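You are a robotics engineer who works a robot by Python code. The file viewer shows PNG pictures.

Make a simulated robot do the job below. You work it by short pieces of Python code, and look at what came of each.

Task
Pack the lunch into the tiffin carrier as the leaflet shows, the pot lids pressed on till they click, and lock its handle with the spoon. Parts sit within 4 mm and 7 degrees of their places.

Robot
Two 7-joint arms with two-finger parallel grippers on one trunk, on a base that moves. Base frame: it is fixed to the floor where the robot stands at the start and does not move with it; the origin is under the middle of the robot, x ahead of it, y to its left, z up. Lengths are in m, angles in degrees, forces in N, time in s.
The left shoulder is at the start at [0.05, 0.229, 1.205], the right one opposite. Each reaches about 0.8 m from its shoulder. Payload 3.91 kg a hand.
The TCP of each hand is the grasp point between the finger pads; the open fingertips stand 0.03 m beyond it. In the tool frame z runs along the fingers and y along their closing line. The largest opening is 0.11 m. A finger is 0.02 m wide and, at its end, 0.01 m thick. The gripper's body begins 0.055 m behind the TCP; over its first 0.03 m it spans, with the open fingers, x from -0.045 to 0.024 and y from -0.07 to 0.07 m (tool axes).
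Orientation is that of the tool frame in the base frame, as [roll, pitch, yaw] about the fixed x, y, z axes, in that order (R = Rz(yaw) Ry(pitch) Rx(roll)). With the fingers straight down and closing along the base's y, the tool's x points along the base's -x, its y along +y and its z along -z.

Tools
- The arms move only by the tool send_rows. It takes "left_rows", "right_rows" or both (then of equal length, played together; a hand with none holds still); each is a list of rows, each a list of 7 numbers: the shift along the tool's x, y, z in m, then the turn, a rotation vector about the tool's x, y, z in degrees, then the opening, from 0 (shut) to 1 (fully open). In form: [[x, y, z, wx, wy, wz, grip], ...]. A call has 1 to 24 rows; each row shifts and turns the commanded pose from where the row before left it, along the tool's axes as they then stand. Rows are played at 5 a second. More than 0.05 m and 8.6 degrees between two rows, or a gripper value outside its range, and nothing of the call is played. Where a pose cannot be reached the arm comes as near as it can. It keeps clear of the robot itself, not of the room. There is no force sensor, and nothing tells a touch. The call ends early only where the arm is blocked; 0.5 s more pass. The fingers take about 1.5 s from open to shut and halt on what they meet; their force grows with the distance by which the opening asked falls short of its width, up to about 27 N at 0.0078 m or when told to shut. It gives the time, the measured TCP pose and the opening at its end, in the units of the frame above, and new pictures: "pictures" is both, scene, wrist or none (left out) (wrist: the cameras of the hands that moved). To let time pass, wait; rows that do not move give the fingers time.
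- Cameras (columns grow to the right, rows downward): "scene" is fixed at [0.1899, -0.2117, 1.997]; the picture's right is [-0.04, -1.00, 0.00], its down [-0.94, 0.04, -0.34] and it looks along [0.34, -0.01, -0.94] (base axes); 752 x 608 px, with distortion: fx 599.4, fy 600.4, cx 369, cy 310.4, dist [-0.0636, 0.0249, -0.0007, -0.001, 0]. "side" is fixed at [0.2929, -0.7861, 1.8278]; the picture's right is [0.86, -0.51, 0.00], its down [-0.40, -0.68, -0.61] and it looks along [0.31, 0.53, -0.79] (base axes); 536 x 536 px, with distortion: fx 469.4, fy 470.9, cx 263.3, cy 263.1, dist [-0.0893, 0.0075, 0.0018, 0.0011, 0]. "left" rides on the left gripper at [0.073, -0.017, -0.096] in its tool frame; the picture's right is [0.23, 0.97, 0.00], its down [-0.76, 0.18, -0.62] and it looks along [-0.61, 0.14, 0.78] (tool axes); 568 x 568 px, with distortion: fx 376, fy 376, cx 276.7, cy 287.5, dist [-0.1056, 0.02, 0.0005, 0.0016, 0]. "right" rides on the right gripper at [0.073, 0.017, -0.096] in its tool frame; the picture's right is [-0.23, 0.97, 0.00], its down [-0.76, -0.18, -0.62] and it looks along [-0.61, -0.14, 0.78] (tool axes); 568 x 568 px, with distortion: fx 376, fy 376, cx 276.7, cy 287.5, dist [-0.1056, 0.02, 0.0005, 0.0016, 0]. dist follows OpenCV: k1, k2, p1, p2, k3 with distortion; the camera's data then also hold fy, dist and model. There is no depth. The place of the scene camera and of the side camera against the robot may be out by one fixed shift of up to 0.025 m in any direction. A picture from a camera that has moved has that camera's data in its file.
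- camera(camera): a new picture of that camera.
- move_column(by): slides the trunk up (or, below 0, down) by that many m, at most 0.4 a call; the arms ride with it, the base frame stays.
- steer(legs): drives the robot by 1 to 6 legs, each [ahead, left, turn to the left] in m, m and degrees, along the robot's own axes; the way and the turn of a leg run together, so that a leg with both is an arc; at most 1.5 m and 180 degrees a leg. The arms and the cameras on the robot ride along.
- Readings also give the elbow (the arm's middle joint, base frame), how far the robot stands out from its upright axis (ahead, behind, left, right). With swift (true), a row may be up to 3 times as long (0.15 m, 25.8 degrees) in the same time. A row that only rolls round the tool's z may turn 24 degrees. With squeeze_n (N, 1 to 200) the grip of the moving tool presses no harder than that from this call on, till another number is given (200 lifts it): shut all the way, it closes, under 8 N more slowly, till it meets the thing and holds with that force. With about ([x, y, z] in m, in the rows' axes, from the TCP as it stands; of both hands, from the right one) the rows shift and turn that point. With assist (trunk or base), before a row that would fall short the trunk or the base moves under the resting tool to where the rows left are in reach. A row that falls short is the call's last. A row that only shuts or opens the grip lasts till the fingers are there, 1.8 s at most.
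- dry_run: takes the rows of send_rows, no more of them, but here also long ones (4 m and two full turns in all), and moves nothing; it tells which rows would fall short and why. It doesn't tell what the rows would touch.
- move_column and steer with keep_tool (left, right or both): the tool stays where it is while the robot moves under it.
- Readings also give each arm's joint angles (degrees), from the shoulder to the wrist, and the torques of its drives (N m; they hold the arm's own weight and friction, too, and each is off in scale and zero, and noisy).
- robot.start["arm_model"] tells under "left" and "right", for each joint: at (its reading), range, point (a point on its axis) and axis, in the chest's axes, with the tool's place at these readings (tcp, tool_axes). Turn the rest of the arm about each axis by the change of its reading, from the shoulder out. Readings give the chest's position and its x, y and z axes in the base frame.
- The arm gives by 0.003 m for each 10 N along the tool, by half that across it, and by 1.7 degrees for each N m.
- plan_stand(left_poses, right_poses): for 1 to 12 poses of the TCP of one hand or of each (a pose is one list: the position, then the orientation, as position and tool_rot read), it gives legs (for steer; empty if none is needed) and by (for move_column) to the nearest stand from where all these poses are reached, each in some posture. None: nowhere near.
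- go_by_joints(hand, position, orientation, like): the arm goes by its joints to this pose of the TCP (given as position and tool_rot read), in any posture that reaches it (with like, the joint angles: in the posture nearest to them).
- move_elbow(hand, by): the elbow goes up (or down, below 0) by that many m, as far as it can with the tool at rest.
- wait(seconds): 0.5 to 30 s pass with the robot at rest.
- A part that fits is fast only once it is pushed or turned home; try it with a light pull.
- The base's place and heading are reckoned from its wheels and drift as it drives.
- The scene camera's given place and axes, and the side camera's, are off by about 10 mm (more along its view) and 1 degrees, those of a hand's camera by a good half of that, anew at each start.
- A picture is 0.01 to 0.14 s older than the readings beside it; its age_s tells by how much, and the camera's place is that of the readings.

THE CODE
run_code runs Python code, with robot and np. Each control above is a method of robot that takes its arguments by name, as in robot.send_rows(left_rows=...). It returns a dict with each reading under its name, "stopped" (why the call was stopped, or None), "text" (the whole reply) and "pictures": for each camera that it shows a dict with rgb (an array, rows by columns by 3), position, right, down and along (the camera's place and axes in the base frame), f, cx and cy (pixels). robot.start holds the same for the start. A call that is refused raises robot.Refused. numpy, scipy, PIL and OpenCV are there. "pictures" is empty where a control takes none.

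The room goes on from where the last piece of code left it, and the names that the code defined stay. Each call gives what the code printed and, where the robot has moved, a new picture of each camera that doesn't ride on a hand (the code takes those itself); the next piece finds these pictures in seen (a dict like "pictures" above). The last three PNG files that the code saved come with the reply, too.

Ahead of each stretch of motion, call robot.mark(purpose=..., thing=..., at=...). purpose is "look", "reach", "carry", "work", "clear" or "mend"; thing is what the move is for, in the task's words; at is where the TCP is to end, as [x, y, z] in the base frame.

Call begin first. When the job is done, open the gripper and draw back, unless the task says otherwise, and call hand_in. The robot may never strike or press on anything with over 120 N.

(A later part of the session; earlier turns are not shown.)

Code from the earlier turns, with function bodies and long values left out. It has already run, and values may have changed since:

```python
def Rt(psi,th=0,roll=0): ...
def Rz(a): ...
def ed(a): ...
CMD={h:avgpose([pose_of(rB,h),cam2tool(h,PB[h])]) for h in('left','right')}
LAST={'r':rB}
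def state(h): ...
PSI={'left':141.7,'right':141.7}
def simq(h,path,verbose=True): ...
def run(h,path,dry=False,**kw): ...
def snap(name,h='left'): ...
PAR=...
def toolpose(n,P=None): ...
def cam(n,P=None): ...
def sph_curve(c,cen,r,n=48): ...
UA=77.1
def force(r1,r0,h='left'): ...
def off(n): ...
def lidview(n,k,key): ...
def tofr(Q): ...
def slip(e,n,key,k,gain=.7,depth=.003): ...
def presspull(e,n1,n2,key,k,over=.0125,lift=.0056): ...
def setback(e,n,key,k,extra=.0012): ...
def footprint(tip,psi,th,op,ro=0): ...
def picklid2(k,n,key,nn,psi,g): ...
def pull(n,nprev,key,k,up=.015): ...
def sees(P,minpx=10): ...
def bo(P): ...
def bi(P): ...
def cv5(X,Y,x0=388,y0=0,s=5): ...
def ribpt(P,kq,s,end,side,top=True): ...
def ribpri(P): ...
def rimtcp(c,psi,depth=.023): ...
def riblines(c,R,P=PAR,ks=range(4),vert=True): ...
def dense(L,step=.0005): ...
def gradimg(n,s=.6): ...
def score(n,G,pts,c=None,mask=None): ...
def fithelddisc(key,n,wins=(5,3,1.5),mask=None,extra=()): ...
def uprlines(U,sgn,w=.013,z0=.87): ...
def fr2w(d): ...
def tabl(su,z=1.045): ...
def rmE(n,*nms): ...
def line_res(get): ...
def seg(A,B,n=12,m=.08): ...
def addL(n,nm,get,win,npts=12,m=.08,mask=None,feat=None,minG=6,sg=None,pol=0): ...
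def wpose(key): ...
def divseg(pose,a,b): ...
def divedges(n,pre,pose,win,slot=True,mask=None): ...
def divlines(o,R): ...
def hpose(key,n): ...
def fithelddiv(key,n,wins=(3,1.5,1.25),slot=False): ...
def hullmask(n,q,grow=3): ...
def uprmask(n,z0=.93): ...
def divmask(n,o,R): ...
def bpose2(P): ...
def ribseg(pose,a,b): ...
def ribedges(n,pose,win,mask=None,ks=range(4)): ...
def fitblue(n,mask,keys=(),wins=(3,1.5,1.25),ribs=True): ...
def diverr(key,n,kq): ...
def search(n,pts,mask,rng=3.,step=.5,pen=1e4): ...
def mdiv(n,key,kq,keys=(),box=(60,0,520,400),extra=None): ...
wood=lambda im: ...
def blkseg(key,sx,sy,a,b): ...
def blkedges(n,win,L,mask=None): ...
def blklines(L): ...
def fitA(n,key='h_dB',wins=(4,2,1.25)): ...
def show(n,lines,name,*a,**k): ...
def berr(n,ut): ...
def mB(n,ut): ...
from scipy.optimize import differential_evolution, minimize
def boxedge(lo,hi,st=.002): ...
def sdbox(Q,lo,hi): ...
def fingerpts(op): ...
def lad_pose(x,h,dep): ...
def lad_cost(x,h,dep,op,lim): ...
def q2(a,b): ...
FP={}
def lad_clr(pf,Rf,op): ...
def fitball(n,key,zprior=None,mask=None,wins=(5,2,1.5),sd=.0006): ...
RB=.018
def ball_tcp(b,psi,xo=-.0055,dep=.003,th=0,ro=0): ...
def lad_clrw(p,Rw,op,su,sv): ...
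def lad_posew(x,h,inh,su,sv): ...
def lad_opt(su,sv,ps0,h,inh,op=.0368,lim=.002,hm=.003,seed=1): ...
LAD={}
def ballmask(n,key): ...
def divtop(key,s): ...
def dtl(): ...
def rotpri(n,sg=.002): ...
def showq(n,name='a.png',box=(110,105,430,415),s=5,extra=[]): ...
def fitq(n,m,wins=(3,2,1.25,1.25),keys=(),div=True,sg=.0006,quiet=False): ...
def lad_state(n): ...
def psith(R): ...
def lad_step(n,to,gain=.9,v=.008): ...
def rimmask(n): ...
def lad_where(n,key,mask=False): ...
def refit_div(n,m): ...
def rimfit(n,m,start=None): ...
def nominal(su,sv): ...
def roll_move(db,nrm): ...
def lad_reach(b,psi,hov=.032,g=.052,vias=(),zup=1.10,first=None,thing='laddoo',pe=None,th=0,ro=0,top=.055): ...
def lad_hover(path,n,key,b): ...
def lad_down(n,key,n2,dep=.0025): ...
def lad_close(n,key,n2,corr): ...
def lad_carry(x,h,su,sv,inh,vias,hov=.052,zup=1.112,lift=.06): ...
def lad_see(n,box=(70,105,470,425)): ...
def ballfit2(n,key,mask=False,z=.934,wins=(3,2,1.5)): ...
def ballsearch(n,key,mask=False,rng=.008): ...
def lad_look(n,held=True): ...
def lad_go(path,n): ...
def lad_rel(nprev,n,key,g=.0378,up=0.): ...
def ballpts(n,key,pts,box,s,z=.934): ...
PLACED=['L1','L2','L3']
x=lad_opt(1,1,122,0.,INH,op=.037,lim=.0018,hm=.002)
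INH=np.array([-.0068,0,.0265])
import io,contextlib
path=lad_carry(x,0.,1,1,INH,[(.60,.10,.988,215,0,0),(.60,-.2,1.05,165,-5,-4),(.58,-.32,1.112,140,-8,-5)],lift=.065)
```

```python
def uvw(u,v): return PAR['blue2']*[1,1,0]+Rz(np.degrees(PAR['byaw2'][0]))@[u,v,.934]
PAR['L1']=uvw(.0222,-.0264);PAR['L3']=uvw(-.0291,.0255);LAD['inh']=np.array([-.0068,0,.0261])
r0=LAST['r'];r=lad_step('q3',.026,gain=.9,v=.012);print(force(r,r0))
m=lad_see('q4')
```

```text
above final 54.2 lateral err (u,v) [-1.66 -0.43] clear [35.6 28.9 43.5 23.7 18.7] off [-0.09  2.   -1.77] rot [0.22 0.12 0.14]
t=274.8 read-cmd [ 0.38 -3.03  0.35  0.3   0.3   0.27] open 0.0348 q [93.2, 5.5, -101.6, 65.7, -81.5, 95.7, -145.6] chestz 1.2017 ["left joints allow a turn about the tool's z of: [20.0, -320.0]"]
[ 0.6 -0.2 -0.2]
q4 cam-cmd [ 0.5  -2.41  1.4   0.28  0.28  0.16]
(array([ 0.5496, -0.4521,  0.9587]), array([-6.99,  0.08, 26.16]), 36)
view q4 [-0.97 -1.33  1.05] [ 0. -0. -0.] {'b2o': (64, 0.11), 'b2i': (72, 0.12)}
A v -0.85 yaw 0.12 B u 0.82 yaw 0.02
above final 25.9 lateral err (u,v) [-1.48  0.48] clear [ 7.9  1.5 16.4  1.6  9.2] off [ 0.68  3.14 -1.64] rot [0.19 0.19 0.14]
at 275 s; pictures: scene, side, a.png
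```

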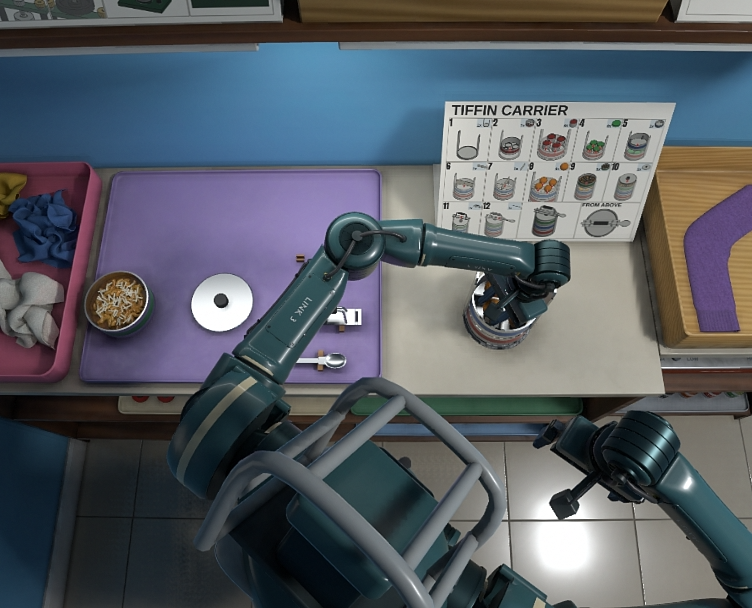

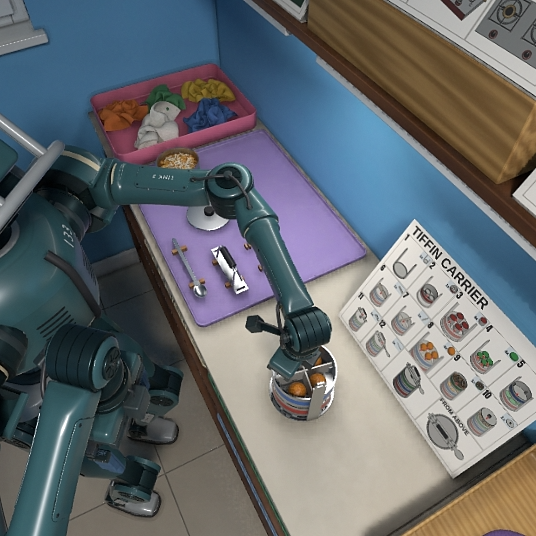

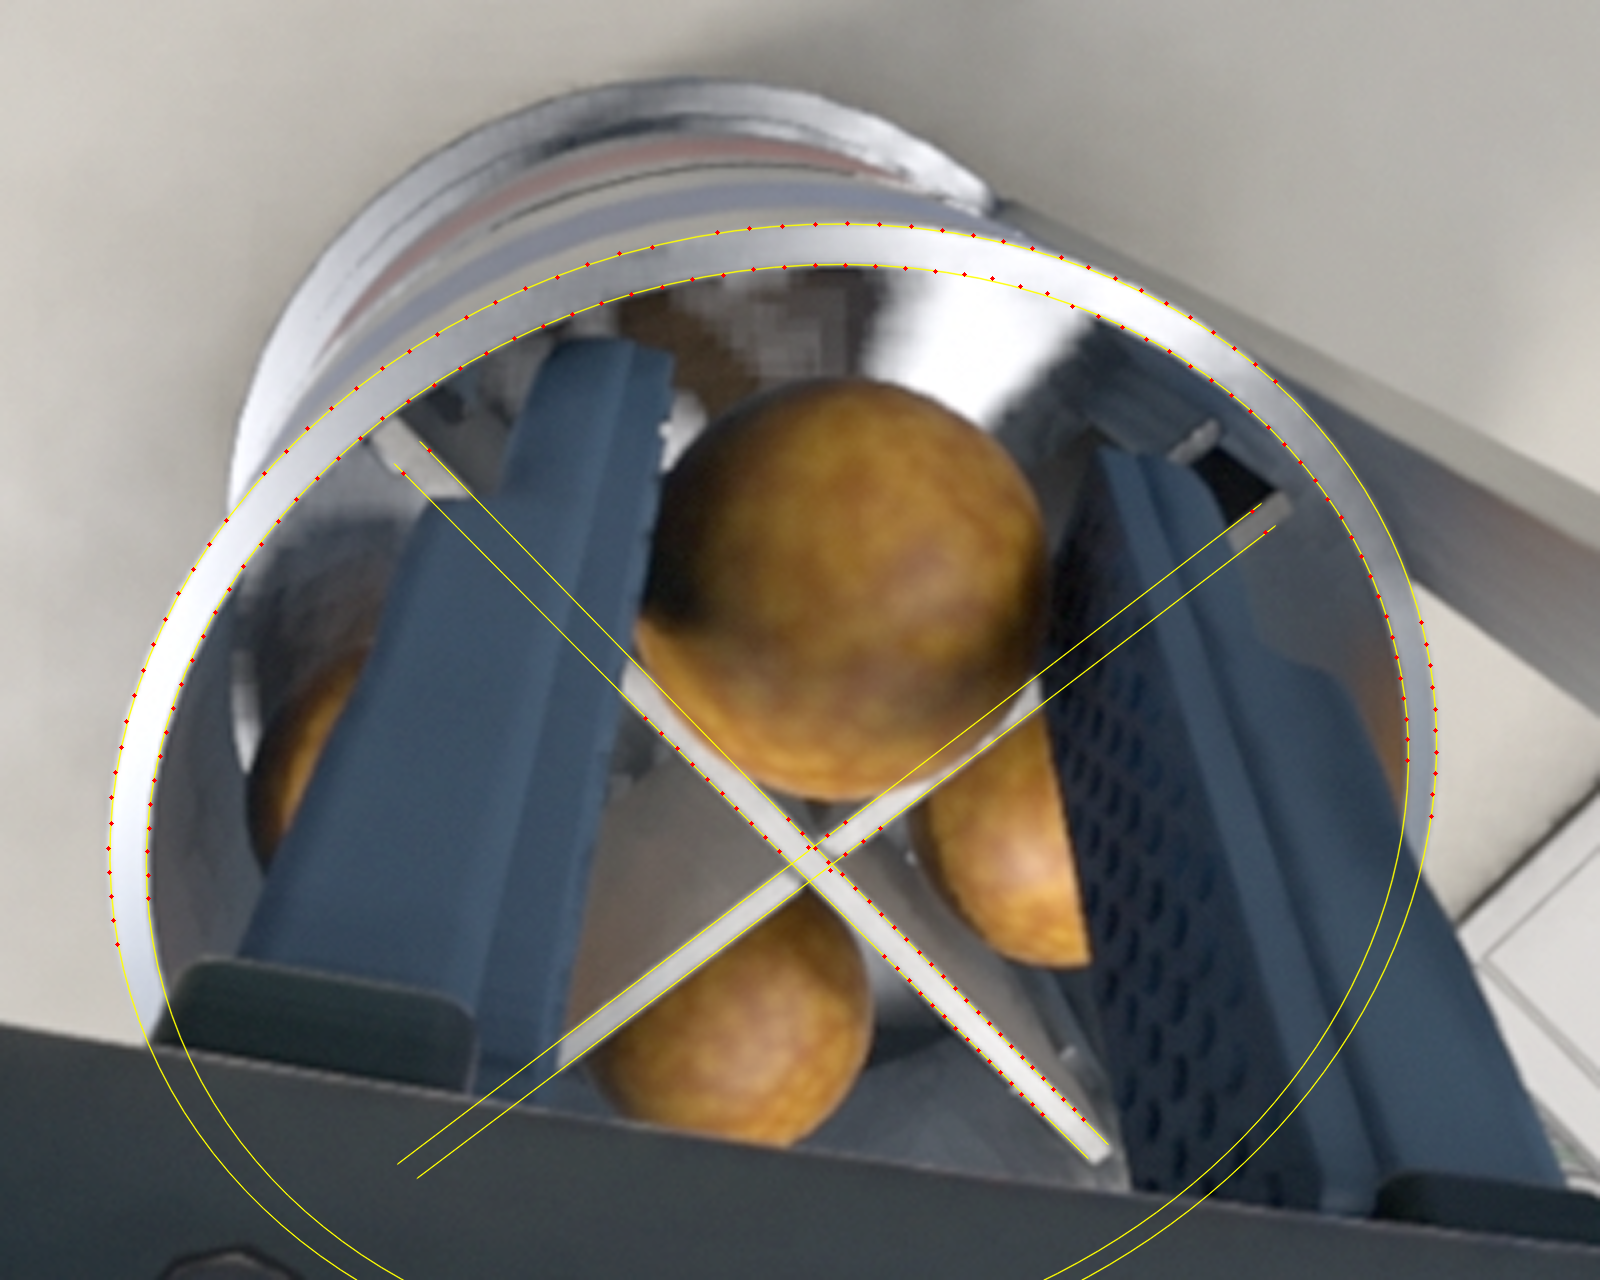

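```python
r0=LAST['r'];r=lad_step('q4',-.0002,gain=.85,v=.008);print(force(r,r0))
m=lad_see('q5',(70,125,470,425))
```

```text
above final 25.9 lateral err (u,v) [-1.48  0.48] clear [ 7.9  1.5 16.4  1.6  9.2] off [ 0.68  3.14 -1.64] rot [0.19 0.19 0.14]
t=276.0 read-cmd [-0.39 -3.37  2.01  0.21  0.26  0.27] open 0.0348 q [90.8, 5.9, -102.7, 66.1, -83.1, 93.3, -145.3] chestz 1.2017 ["left joints allow a turn about the tool's z of: [20.0, -320.0]"]
[ 0.2 -3.9  0.3]
q5 cam-cmd [-0.77 -3.64  2.86  0.15  0.13  0.22]
(array([ 0.5493, -0.4481,  0.9344]), array([-6.5 , -0.37, 25.46]), 37)
view q5 [-0.88 -2.15  0.68] [ 0. -0. -0.] {'b2o': (53, 0.14), 'b2i': (57, 0.12)}
A v -0.95 yaw 0.03 B u 0.06 yaw 0.3
above final 0.5 lateral err (u,v) [-1.6   0.33] clear [ 1.  -0.7  6.1  0.3  2.6] off [ 1.27  4.48 -2.31] rot [0.12 0.13 0.16]
at 276 s; pictures: scene, side, a.png
```

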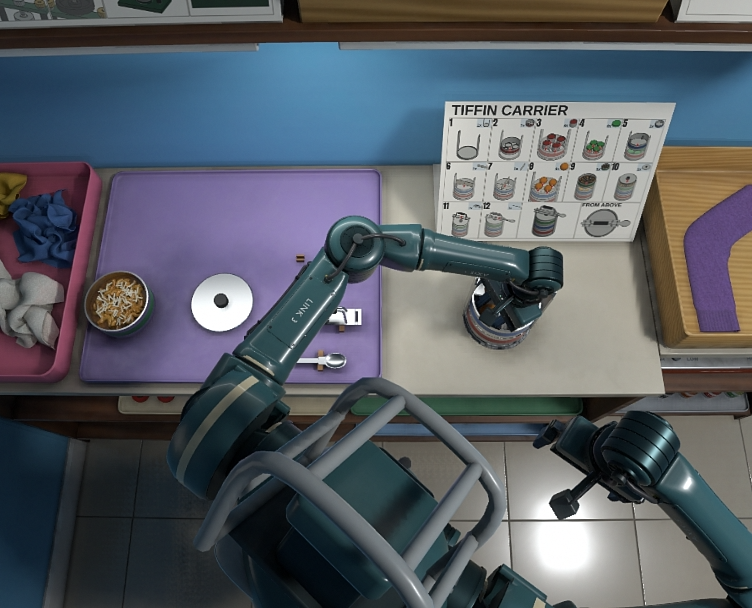

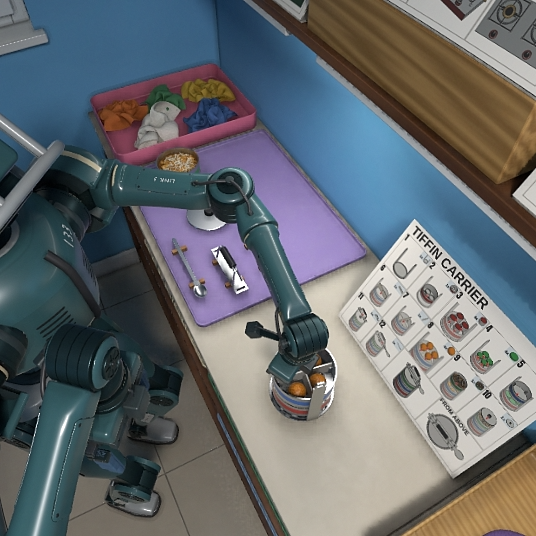

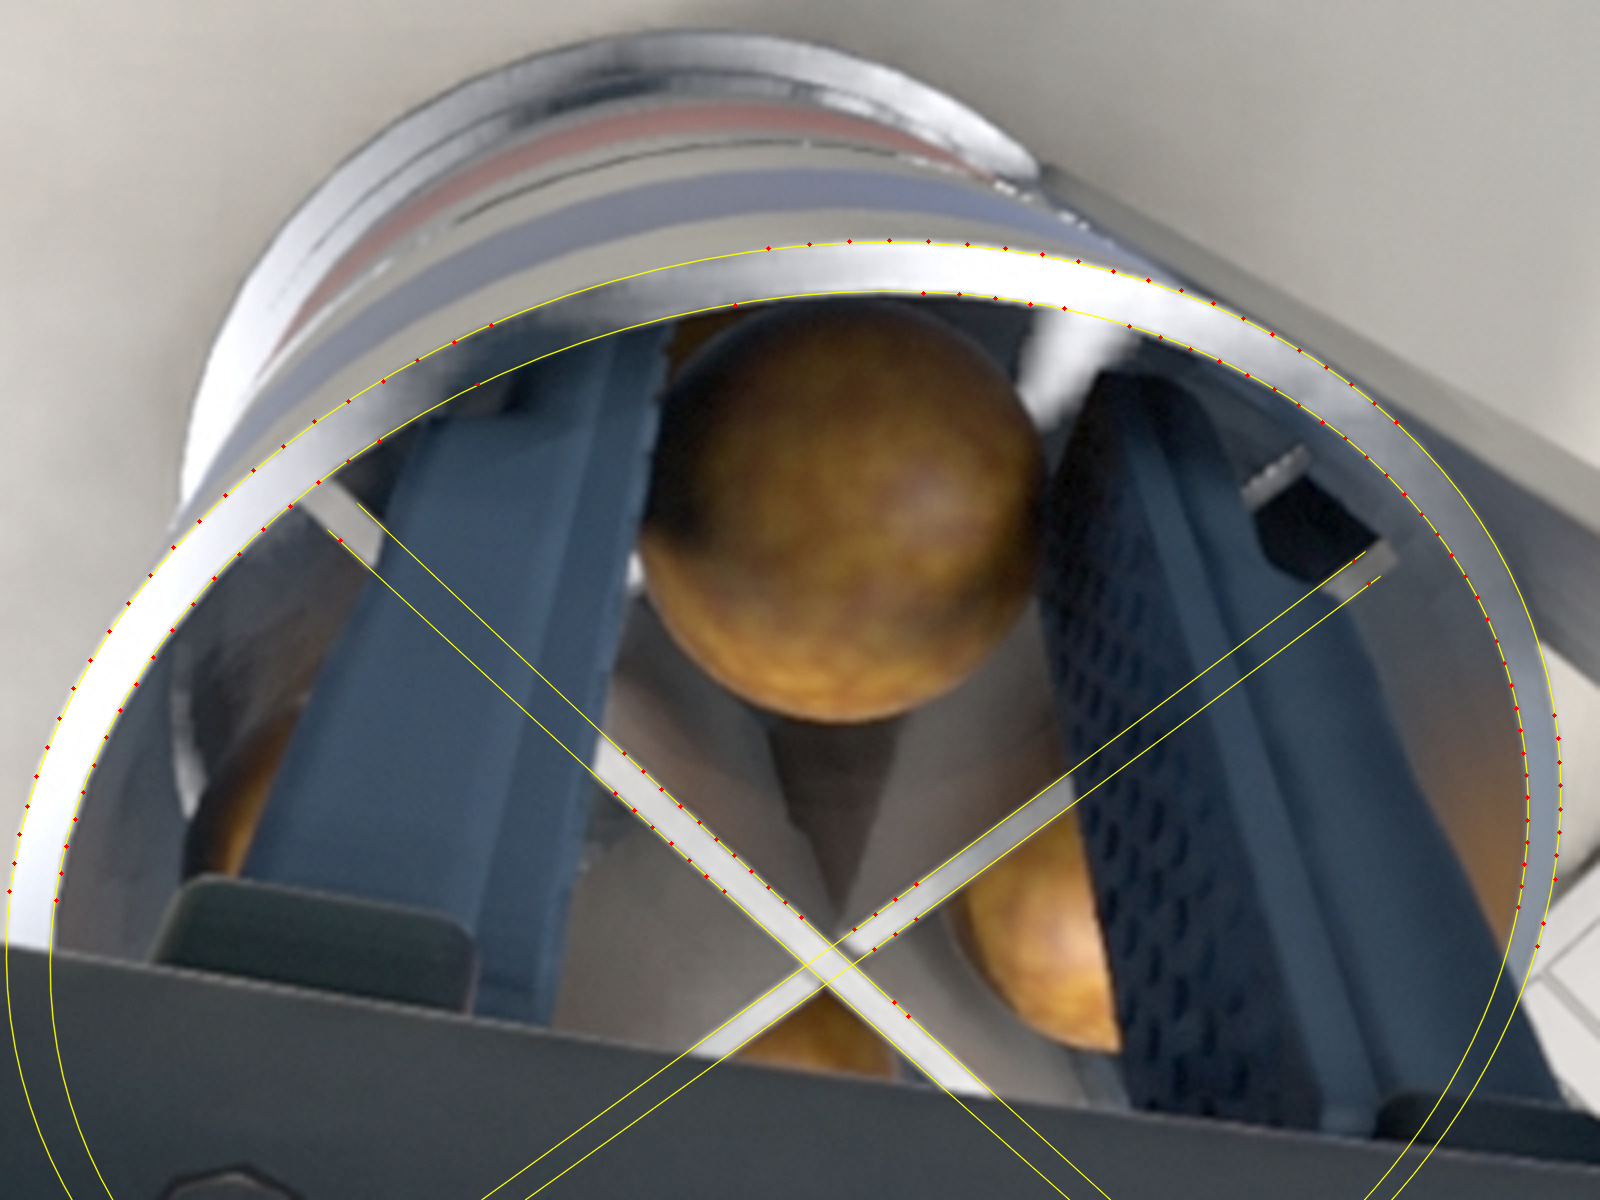

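```python
p,Rw=toolpose('q5');PAR['L4']=(p+Rw@LAD['inh'])*[1,1,0]+[0,0,.934]
p0,ps,th,ro=state('left');ps=PSI['left']
robot.mark(purpose='clear',thing='laddoo',at=list(map(float,p0+[0,0,.02])))
r=run('left',np.array([np.r_[p0,ps,th,ro,0]]*2+[np.r_[p0,ps,th,ro,.0382]]),squeeze_n=1)
n='q6';snap(n);PAR['v_'+n]=np.zeros(6);m=uprmask(n,.96)
for k in PLACED+['L4']: m=m|ballmask(n,k)
rimfit(n,m);refit_div(n,m);ballsearch(n,'L4',rng=.006);lad_state(n)
showq(n,box=(70,125,470,425),s=4,extra=[sph_curve(cam(n),PAR['L4'],RB)])
```

```text
t=277.2 read-cmd [-0.19 -2.87  1.51 -0.05  0.12  0.27] open 0.0373 q [90.8, 6.0, -102.7, 66.2, -83.1, 93.2, -145.2] chestz 1.2017 ["left joints allow a turn about the tool's z of: [20.0, -320.0]"]
q6 cam-cmd [-0.52 -3.19  2.4   0.07  0.14  0.33]
view q6 [-0.12 -1.75  0.54] [ 0. -0. -0.] {'b2o': (54, 0.11), 'b2i': (61, 0.11)}
A v -0.78 yaw -0.75 B u -0.78 yaw -0.59
L4 uv [29.3 26.2] tool [-3.4  0.6 26.9] 44
above final 0.0 lateral err (u,v) [-0.81 -0.44] clear [-0.8 -0.3  3.7  0.1  1.5] off [ 0.36  3.76 -1.84] rot [0.01 0.09 0.2 ]
at 277 s; pictures: scene, side, a.png
```

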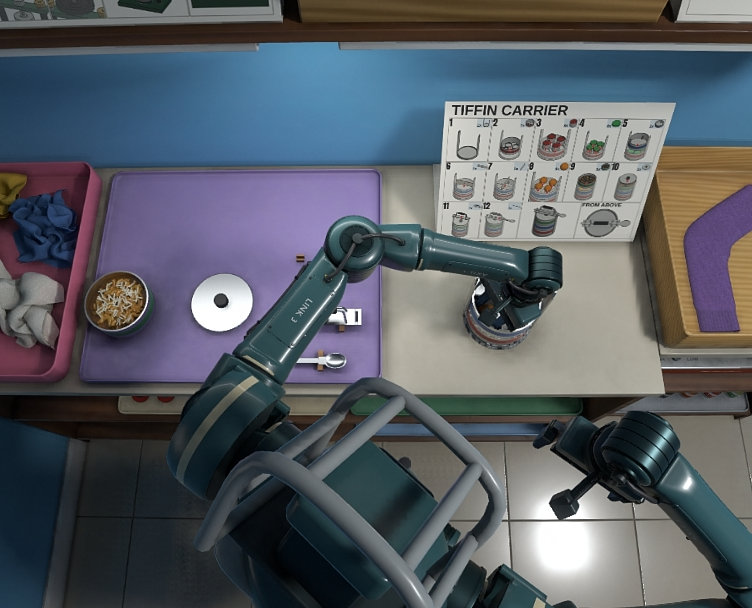

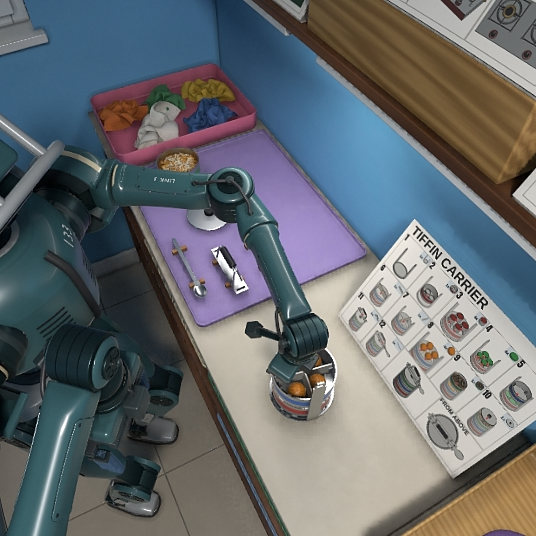

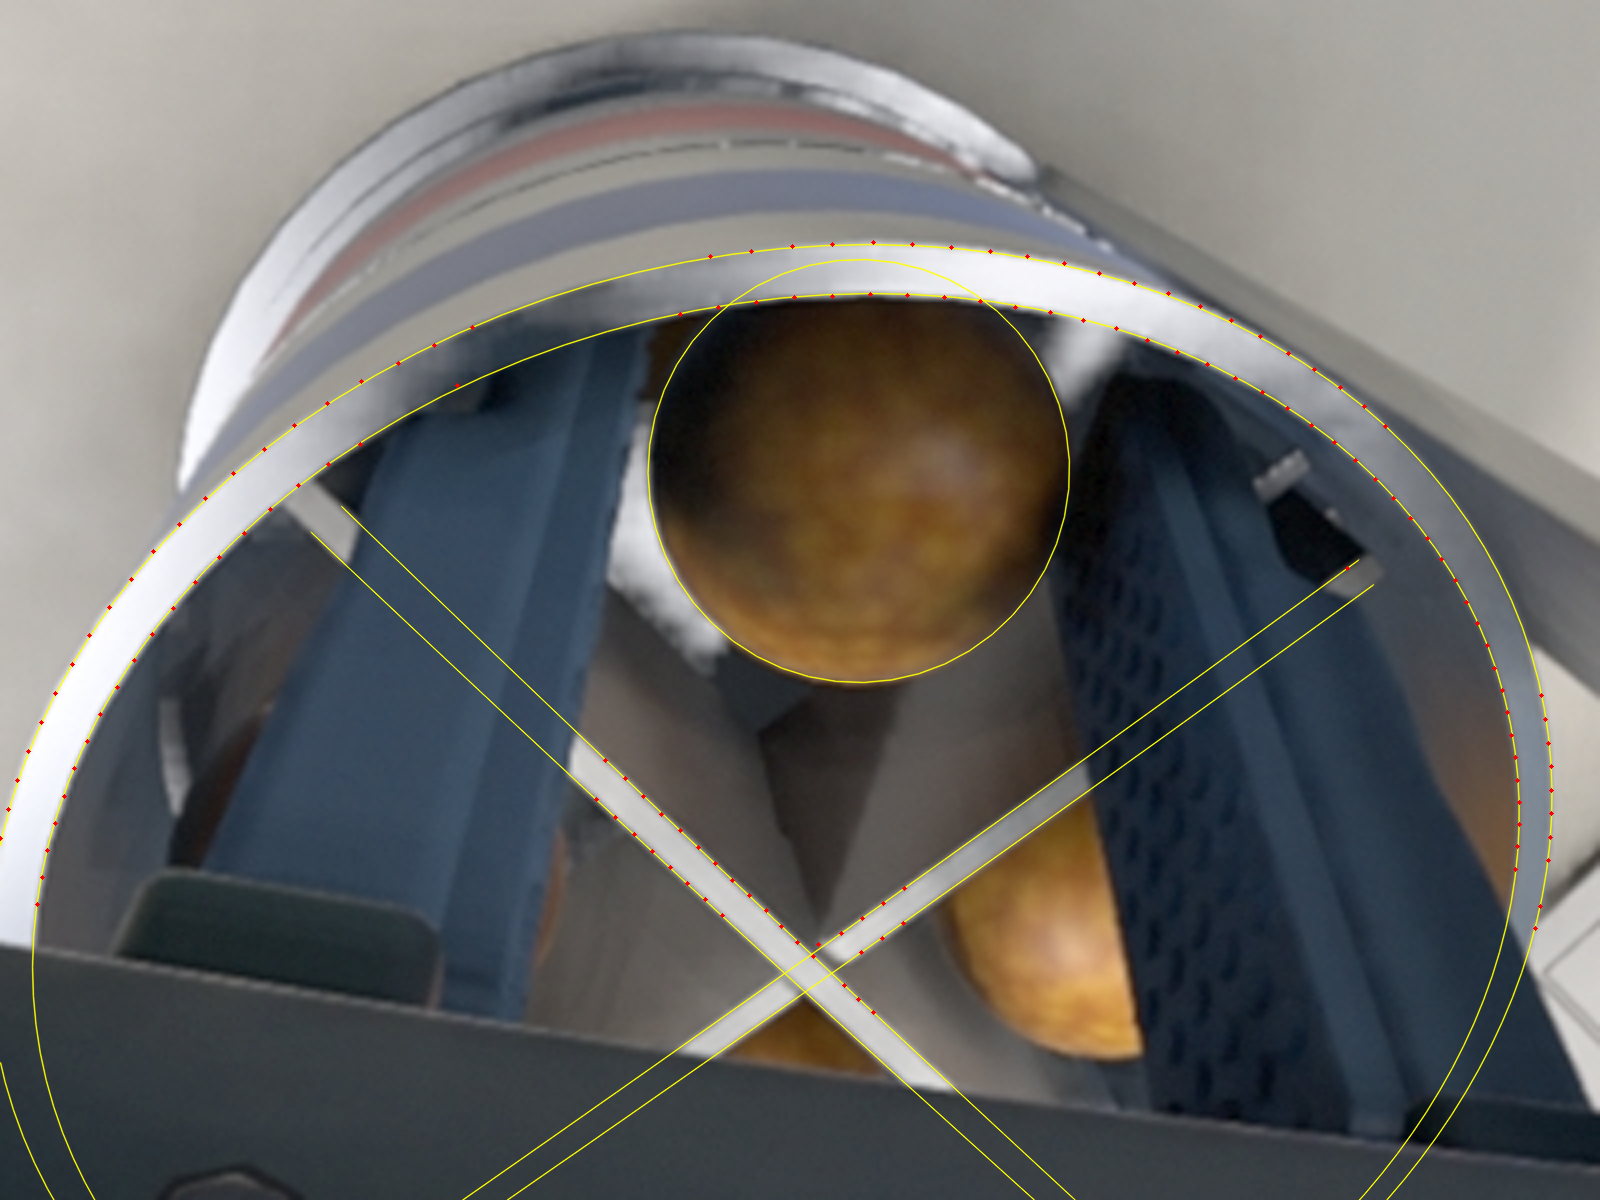

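```python
PLACED=['L1','L2','L3','L4'];QS={'L1':(1,-1),'L2':(-1,-1),'L3':(-1,1),'L4':(1,1)}
def lean(psi,ang,tow):
    a=np.radians(ang);zz=-(np.cos(a)*np.array([0,0,1.])+np.sin(a)*ed(tow));xx=ed(psi);xx=xx-zz*(xx@zz)/zz[2]*0;xx=np.r_[xx[:2],-(xx[:2]@zz[:2])/zz[2]];xx/=np.linalg.norm(xx)
    ps,th,ro=psith(np.c_[xx,np.cross(zz,xx),zz]);return psi,th,ro
def trim_plan(key,ori,bias=(0,0),gain=.95,verbose=True):
    Rw=Rt(*ori);su,sv=QS[key];db=(nominal(su,sv)-PAR[key])*[1,1,0]*gain;nrm=-Rw[:,2];dh=roll_move(db,nrm);rel=(db-dh)@Rw
    pt=PAR[key]-Rw@np.r_[-rel[:2]/2+bias,.048]
    if verbose: print(key,'ball move',((db@Rz(UA))*1000).round(1)[:2],'touch',(lad_clrw(pt,Rw,0.,su,sv)*1000).round(1),'end',(lad_clrw(pt+dh,Rw,0.,su,sv)*1000).round(1))
    return pt,dh
ori0=(PSI['left'],*state('left')[2:]);print(ori0)
for k in('L4','L1'): trim_plan(k,ori0)
for ang in(0,6,10,14):
    for ps_ in(120,135):
        o=lean(ps_,ang,UA);print(np.round(o,1))
        for k in('L2','L3'): trim_plan(k,o)
```

```text
(np.float64(117.56168316531188), np.float64(-12.291483367883156), np.float64(-7.732935734987443))
L4 ball move [-3.8 -0.8] touch [11.2 11.3 28.2 12.6  7.3] end [ 9.5  3.8 25.2 17.9 14.6]
L1 ball move [3. 1.] touch [11.3  1.1 19.9 17.   4.3] end [ 9.3  6.9 24.9 16.5 10.1]
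[120.  -0.   0.]
L2 ball move [-1.  -4.8] touch [ 1.7  7.5 24.4 19.5 -7.9] end [11.1  9.4 27.1 12.2 -8. ]
L3 ball move [ 3.6 -0.2] touch [10.8 14.6 24.9  9.3 -5. ] end [10.4  7.4 27.  15.6 -0.2]
[135.  -0.   0.]
L2 ball move [-1.  -4.8] touch [ 2.   7.9 26.1 18.2 -8. ] end [11.5  9.8 25.6 11.3 -8. ]
L3 ball move [ 3.6 -0.2] touch [11.2 14.9 24.   9.2 -0.7] end [10.8  7.7 27.3 13.9  5.8]
[120.    4.4   4.1]
L2 ball move [-1.  -4.8] touch [ 1.6  5.6 26.4 21.3  0.6] end [11.1  7.4 25.8 13.2 -1. ]
L3 ball move [ 3.6 -0.2] touch [10.8 12.6 26.6 11.   3.6] end [10.4  5.4 25.6 16.5 10.7]
[135.    3.2   5.1]
L2 ball move [-1.  -4.8] touch [ 2.1  6.  28.  19.9 -3. ] end [11.5  7.8 24.2 12.8 -1.6]
L3 ball move [ 3.6 -0.2] touch [11.2 13.  25.7 10.4  9.9] end [10.8  5.8 26.5 15.  17.1]
[120.    7.4   6.8]
L2 ball move [-1.  -4.8] touch [ 1.5  4.2 27.7 22.5  7.4] end [11.   6.  25.  13.8  5.4]
L3 ball move [ 3.6 -0.2] touch [10.9 11.2 27.8 12.1 11.2] end [10.4  4.  24.6 17.1 13. ]
[135.    5.4   8.5]
L2 ball move [-1.  -4.8] touch [ 2.1  4.5 28.5 21.1  2.8] end [11.4  6.4 23.2 14.   4.5]
L3 ball move [ 3.6 -0.2] touch [11.2 11.5 26.9 11.2 16.9] end [10.8  4.3 25.6 15.6 10.4]
[120.   10.4   9.5]
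L2 ball move [-1.  -4.8] touch [ 1.5  2.7 29.1 23.5 15.4] end [11.   4.5 24.1 14.4 13.6]
L3 ball move [ 3.6 -0.2] touch [10.9  9.6 28.  13.3 11.4] end [10.5  2.5 23.6 17.7  4.3]
[135.    7.5  11.8]
L2 ball move [-1.  -4.8] touch [ 2.   3.  27.8 22.3 11.1] end [11.4  4.8 22.3 15.1 11.5]
L3 ball move [ 3.6 -0.2] touch [11.2  9.9 27.8 12.1  9. ] end [10.8  2.8 24.8 16.3  2.8]
at 277 s; pictures: none, as the robot has not moved
```

```python
def rowsP(pts,ori,g): return [np.r_[q,*ori,g] for q in pts]
def stroke_pts(pt,dh,n=4):
    s=(1-np.cos(np.linspace(0,np.pi,n+1)[1:]))/2;return [pt+dh*k for k in s]
pt,dh=trim_plan('L4',ori0);OFF=np.array([.0008,.0035,-.0021])+[0,0,-.0007]
p0=CMD['left'][0].copy();ax=LAD['ax'];ptc=pt+OFF
path=rowsP([p0+ax*.003,p0+ax*.011,p0+ax*.021,ptc+[0,0,.007]],ori0,.0382)+rowsP([ptc+[0,0,.007],ptc+[0,0,.003],ptc]+stroke_pts(ptc,dh),ori0,0)
path=np.array(path);p,Rw=toolpose('q6')
for k in path: q=k[:3]-p0+p;print((lad_clrw(q,Rw,k[6],1,1)*1000).round(1),((PAR['L4']-q)@Rw*1000).round(1))
robot.mark(purpose='mend',thing='laddoo',at=list(map(float,pt+dh)))
r0=LAST['r'];r=run('left',path,squeeze_n=9);print(force(r,r0))
def trim_look(n,key):
    snap(n);PAR['v_'+n]=np.zeros(6);m=uprmask(n,.96);PAR[key]=nominal(*QS[key]);rimfit(n,m)
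    m2=m.copy()
    for k in PLACED: m2=m2|ballmask(n,k)
    refit_div(n,m2);old={k:PAR[k].copy() for k in PLACED}
    for k in PLACED:
        try: ballsearch(n,k,rng=.005)
        except Exception as e: print(k,'unseen')
    print('off',(off(n)*1000).round(2))
    showq(n,box=(40,60,500,425),s=3,extra=[sph_curve(cam(n),PAR[k],RB) for k in PLACED]);new={k:PAR[k].copy() for k in PLACED}
    for k in PLACED:
        if k!=key: PAR[k]=old[k]
    return new
new=trim_look('q7','L4')
```

```text
L4 ball move [-3.8 -0.8] touch [11.2 11.3 28.2 12.6  7.3] end [ 9.5  3.8 25.2 17.9 14.6]
[-1.  -0.2  3.6  0.1  3.8] [-3.7  0.4 29.9]
[-0.9  0.9  6.9  0.6  4.7] [-4.6 -0.1 37.9]
[ 3.   2.  11.8  1.1  4.7] [-5.7 -0.8 47.9]
[ 7.6  0.9 17.3  4.9 10.5] [-2.6 -1.9 53.9]
[12.3 12.6 31.5 13.1 10.5] [-2.6 -1.9 53.9]
[10.9 11.7 29.4 13.1  8.1] [-1.8 -1.4 50. ]
[10.7 10.9 28.  13.1  7.2] [-1.1 -1.  47.1]
[10.4  9.8 27.6 13.9  8.3] [-0.1 -0.5 47.3]
[ 9.9  7.2 26.5 15.8 10.9] [ 2.2  0.8 47.6]
[ 9.3  4.5 25.4 17.6 13.6] [ 4.6  2.1 48. ]
[ 9.   3.4 24.9 18.4 14.7] [ 5.6  2.6 48.1]
t=282.2 read-cmd [-0.05 -0.61  3.3  -0.19  0.16  0.29] open 0.0 q [92.1, 3.8, -101.6, 62.1, -82.2, 95.3, -147.2] chestz 1.2017 ["left joints allow a turn about the tool's z of: [20.0, -320.0]"]
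[-0.1 -0.5  3.3]
q7 cam-cmd [ 0.44 -1.85  3.49 -0.03  0.2   0.2 ]
view q7 [ 0.28 -1.12  0.75] [-0. -0. -0.] {'b2o': (80, 0.1), 'b2i': (98, 0.11)}
A v -0.86 yaw -1.02 B u 0.03 yaw -0.76
L1 uv [ 22.1 -26.7] tool [-35.1  37.   44.9] 32
L2 uv [-29.9 -18.5] tool [-68.1  -2.   32.5] 1
L3 uv [-28.7  24.3] tool [-39.7 -34.1  34.4] 29
L4 uv [26.6 25. ] tool [ 1.5  0.3 48. ] 55
off [-0.41  1.94 -3.01]
at 282 s; pictures: scene, side, a.png
```

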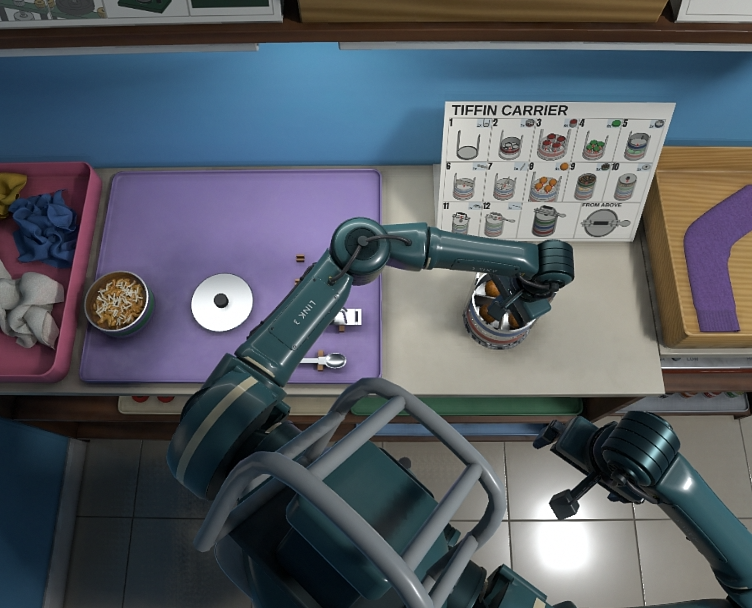

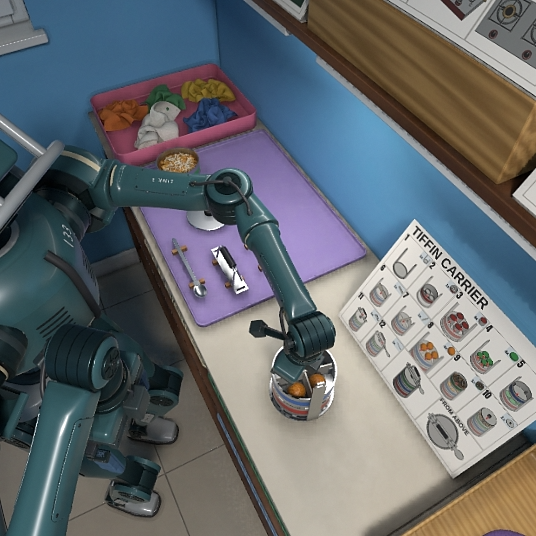

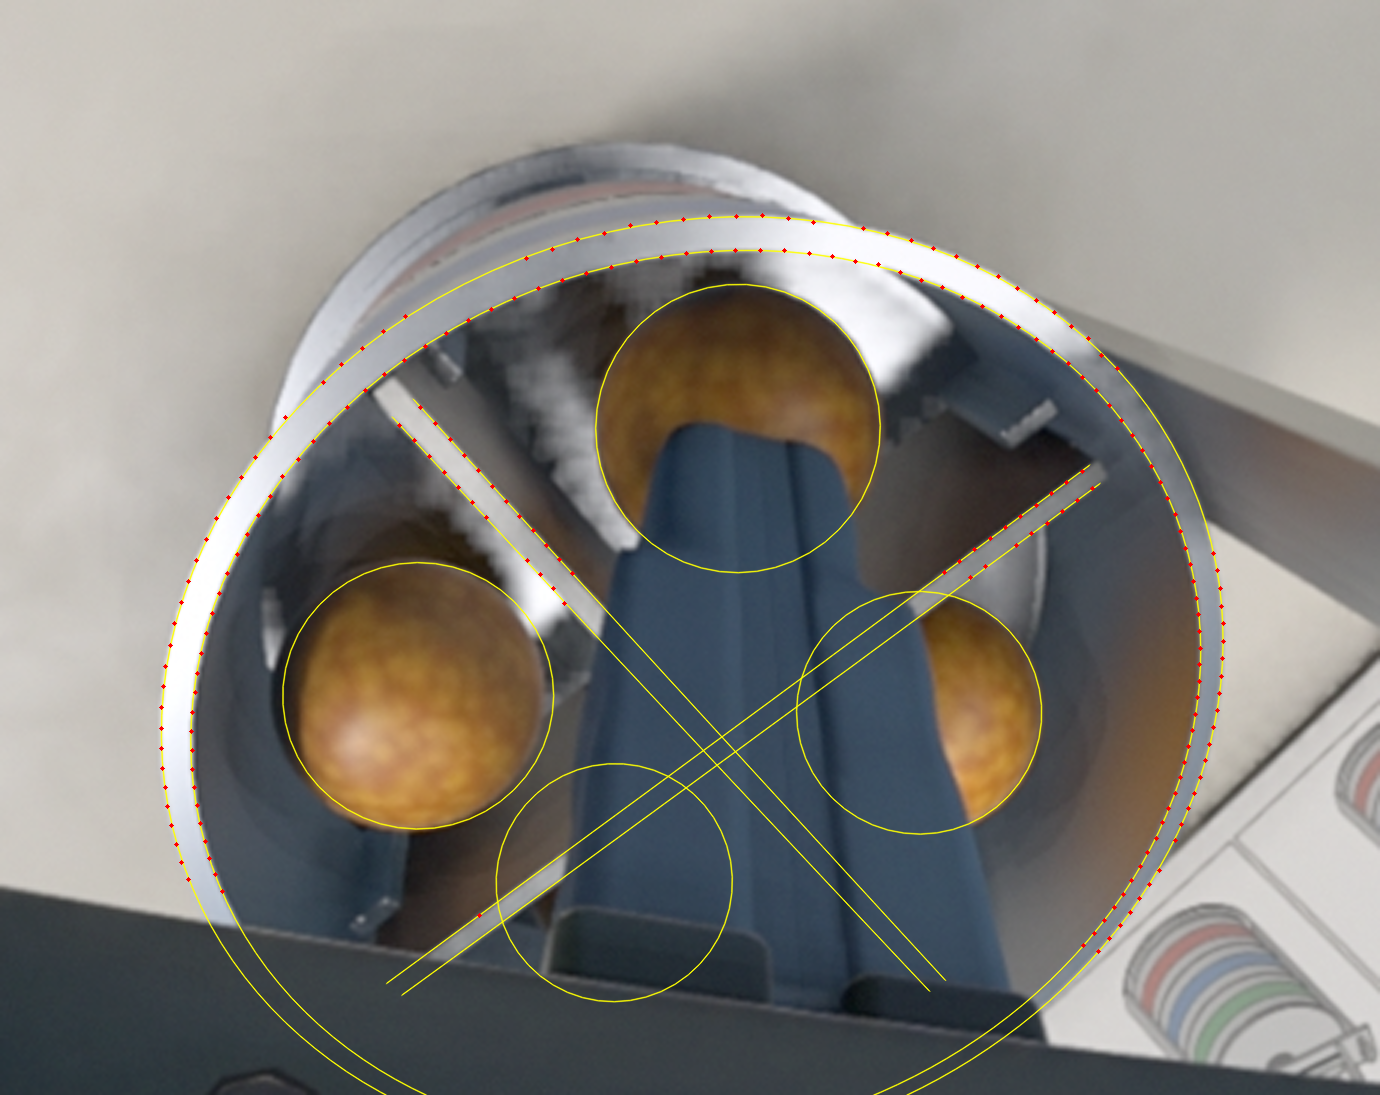

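```python
def trim_next(key,ori,OFF,bias=(0,0),extra=.0018,hop=.011,nt=3,dry=False):
    pt,dh=trim_plan(key,ori,bias,gain=1.);dh=dh*(1+extra/np.linalg.norm(dh[:2]));ptc=pt+OFF
    p0=CMD['left'][0].copy();o0=np.array([PSI['left'],*state('left')[2:]]);ori=np.array(ori)
    rows=rowsP([p0+[0,0,z] for z in(.0008,.0016,.0026,.004,.008)],o0,0)
    t0=p0+.03*Rt(*o0)[:,2]+[0,0,hop];t1=ptc+.03*Rt(*ori)[:,2]+[0,0,hop-.002]
    for s in (1-np.cos(np.linspace(0,np.pi,nt+2)[2:]))/2:
        o=o0+(ori-o0)*s;rows.append(np.r_[t0+(t1-t0)*s-.03*Rt(*o)[:,2],o,0])
    rows+=rowsP([ptc+[0,0,.0035],ptc]+stroke_pts(ptc,dh),ori,0);path=np.array(rows)
    cl=[];lo=[]
    for k in np.vstack([np.linspace(a,b,5) for a,b in zip(path[4:-1],path[5:])]):
        Rw=Rt(*k[3:6]);q=k[:3]-OFF-[0,0,.0007];cl.append(lad_clrw(q,Rw,0.,1,1)[3:]);F=FP[0.]@Rw.T+q;D=(F-PAR['blue2'])@Rz(np.degrees(PAR['byaw2'][0]));lo.append(q2(np.minimum(np.abs(D[:,0]),np.abs(D[:,1]))-.0024,F[:,2]-.9512))
    print('wall/body',(np.min(cl,0)*1000).round(1),'dividers',round(min(lo)*1000,1),'rows',len(path),'maxturn',np.abs(np.diff(path[:,3:6],axis=0)).max().round(1))
    if dry: return
    robot.mark(purpose='mend',thing='laddoo',at=list(map(float,pt+dh)))
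    r0=LAST['r'];r=run('left',path);print(force(r,r0))
PAR['L1']=new['L1']
trim_next('L1',ori0,np.array([.001,.0028,-.0028]),bias=(-.001,-.001),dry=True)
```

```text
L1 ball move [3.3 1.4] touch [11.9  1.4 20.3 16.   5.4] end [ 9.2  7.8 26.2 15.3 11.8]
wall/body [14.4  5.2] dividers 0.3 rows 14 maxturn 0.0
at 282 s; pictures: none, as the robot has not moved
```

```python
trim_next('L1',ori0,np.array([.001,.0028,-.0028]),bias=(-.001,-.001))
new=trim_look('q8','L1')
```

```text
L1 ball move [3.3 1.4] touch [11.9  1.4 20.3 16.   5.4] end [ 9.2  7.8 26.2 15.3 11.8]
wall/body [14.4  5.2] dividers 0.3 rows 14 maxturn 0.0
t=285.2 read-cmd [-1.12 -2.47  3.23 -0.05  0.12  0.27] open 0.0 q [91.4, 1.6, -101.9, 49.4, -83.4, 96.2, -157.8] chestz 1.2017 ["left joints allow a turn about the tool's z of: [10.0, -330.0]"]
[-0.6 -2.3 -3. ]
q8 cam-cmd [-0.99 -2.52  2.98 -0.05  0.26  0.31]
view q8 [-0.59 -0.95  0.89] [0. 0. 0.] {'b2o': (47, 0.14), 'b2i': (71, 0.11)}
A v -1.02 yaw -0.95 B u -0.01 yaw -0.87
L1 uv [ 26.2 -24.8] tool [-3.8 -1.6 48.1] 44
L2 uv [-24.6 -20. ] tool [-38.2 -37.3  35.8] 73
L3 uv [-29.1  24.8] tool [-12.7 -74.4  36.4] 64
L4 uv [29.6 25.5] tool [ 31.1 -37.9  50.8] 87
off [ 1.29  2.62 -2.96]
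at 285 s; pictures: scene, side, a.png
```

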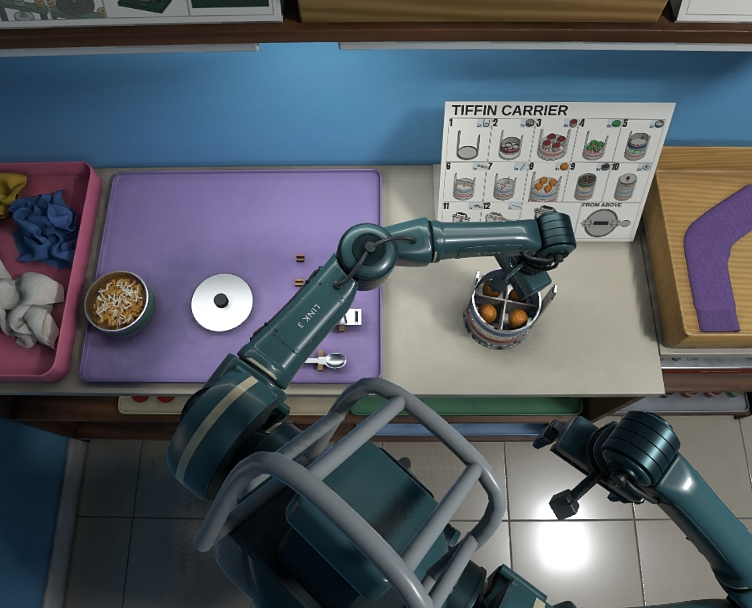

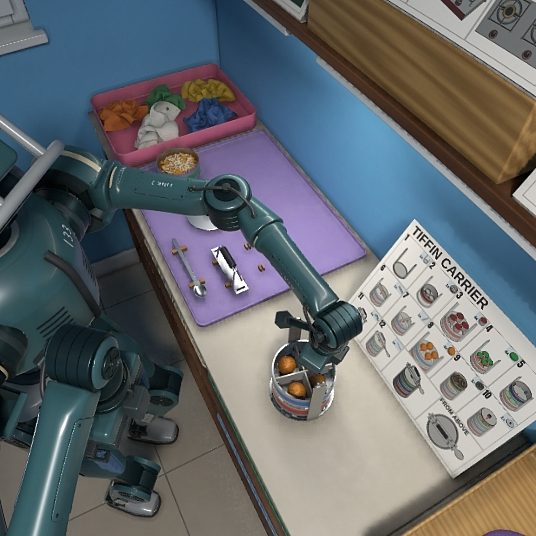

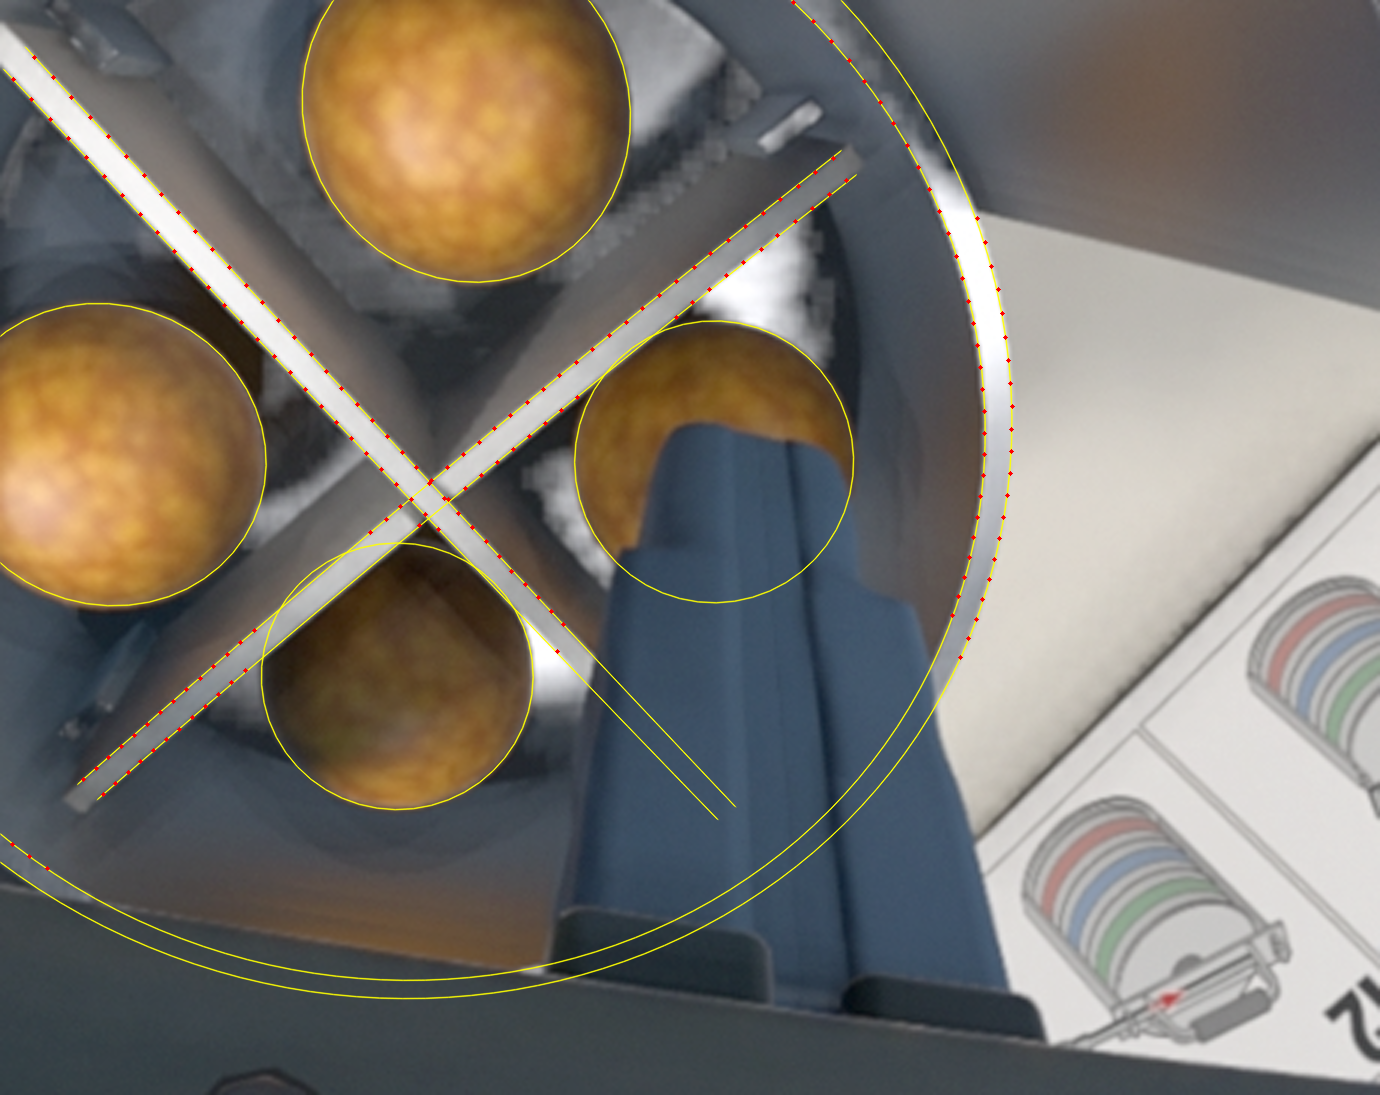

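```python
print(np.degrees(PAR['byaw2']))
m=uprmask('q8',.96)
for k in PLACED: m=m|ballmask('q8',k)
yaw0=PAR['byaw2'].copy();PAR['byaw2']=yaw0-np.radians(.9)
fitblue('q8',m,keys=['byaw2'],wins=(1.5,1.25));refit_div('q8',m)
for k in('L2','L3','L4'): PAR[k]=new[k]
for k in PLACED: ballfit2('q8',k)
def regrip_opt(key,ps0,dep,xs,seed=1):
    su,sv=QS[key];b0=PAR[key];b1=nominal(su,sv);w=2*np.sqrt(RB**2-dep**2);op0=round(w+.0035,4);op1=round(w+.002,4)
    def poses(x):
        Rw=Rt(*x[:3]);inh=np.array([x[3],0,.03-dep]);return b0-Rw@inh,b1-Rw@inh,Rw
    def cl(x):
        a,b,Rw=poses(x);return lad_clrw(a,Rw,op0,su,sv),lad_clrw(b,Rw,op1,su,sv)
    def cost(x):
        a,b=cl(x);b=b+[.0007,.0007,0,0,0];a[4]-=.0015;b[4]-=.0015;return -1000*min(a.min(),b.min())
    r=differential_evolution(cost,[(ps0-18,ps0+18),(-22,22),(-22,22),xs],popsize=10,maxiter=45,seed=seed,polish=False,tol=0)
    a,b=cl(r.x);print(key,dep,(r.x*[1,1,1,1e3]).round(1),'start',(a*1e3).round(1),'end',(b*1e3).round(1),op0);return r.x
for dep in(-.002,-.005,-.007): regrip_opt('L4',122,dep,(-.007,0))
for dep in(-.002,-.005): regrip_opt('L2',122,dep,(0,.007));regrip_opt('L3',212,dep,(-.007,0))
```

```text
[76.65]
view q8 [-0.59 -0.97  0.89] [ 0.    0.01 -0.  ] yaw [75.73]
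A v -1.0 yaw -0.03 B u -0.01 yaw 0.06
L1 uv [ 26.6 -24.3] tool [-3.8 -1.6 48.1] 44
L2 uv [-24.3 -20.3] tool [-38.1 -37.3  35.8] 70
L3 uv [-29.6  24.4] tool [-12.7 -74.4  36.4] 70
L4 uv [29.2 26. ] tool [ 31.  -37.9  50.8] 86
L4 -0.002 [114.9  -8.1  -7.7  -4.6] start [-0.9  1.3  3.9 -1.   0.5] end [-1.  -1.7  5.8  0.1  3.6] 0.0393
L4 -0.005 [116.9 -13.4  -4.   -6.2] start [-0.5  1.8  5.4 -0.5  1. ] end [-0.6 -1.2  6.1  1.8  3.1] 0.0381
L4 -0.007 [116.2 -13.4  -4.2  -6.3] start [-0.1  2.4  7.6 -0.1  1.4] end [-0.2 -0.8  6.9  2.3  3.6] 0.0367
L2 -0.002 [124.8  -2.8   9.7   7. ] start [-3.1 -3.1  4.2  1.  -1.6] end [ 2.4 -1.7  5.1 -3.1  0.6] 0.0393
L3 -0.002 [214.   -9.7   7.7  -6.8] start [-0.7  1.9  3.2 -0.6  0.9] end [ 0.8 -1.3  5.7  0.3  4.9] 0.0393
L2 -0.005 [123.9  -5.3  10.1   7. ] start [-2.1 -2.2  6.8 -0.2 -0.7] end [ 3.3 -0.7  5.3 -2.2  1.8] 0.0381
L3 -0.005 [214.5  -8.9   8.4  -6.7] start [-0.2  2.4  6.6 -0.3  1.2] end [ 1.3 -1.   5.9  0.7  4.9] 0.0381
at 285 s; pictures: none, as the robot has not moved
```

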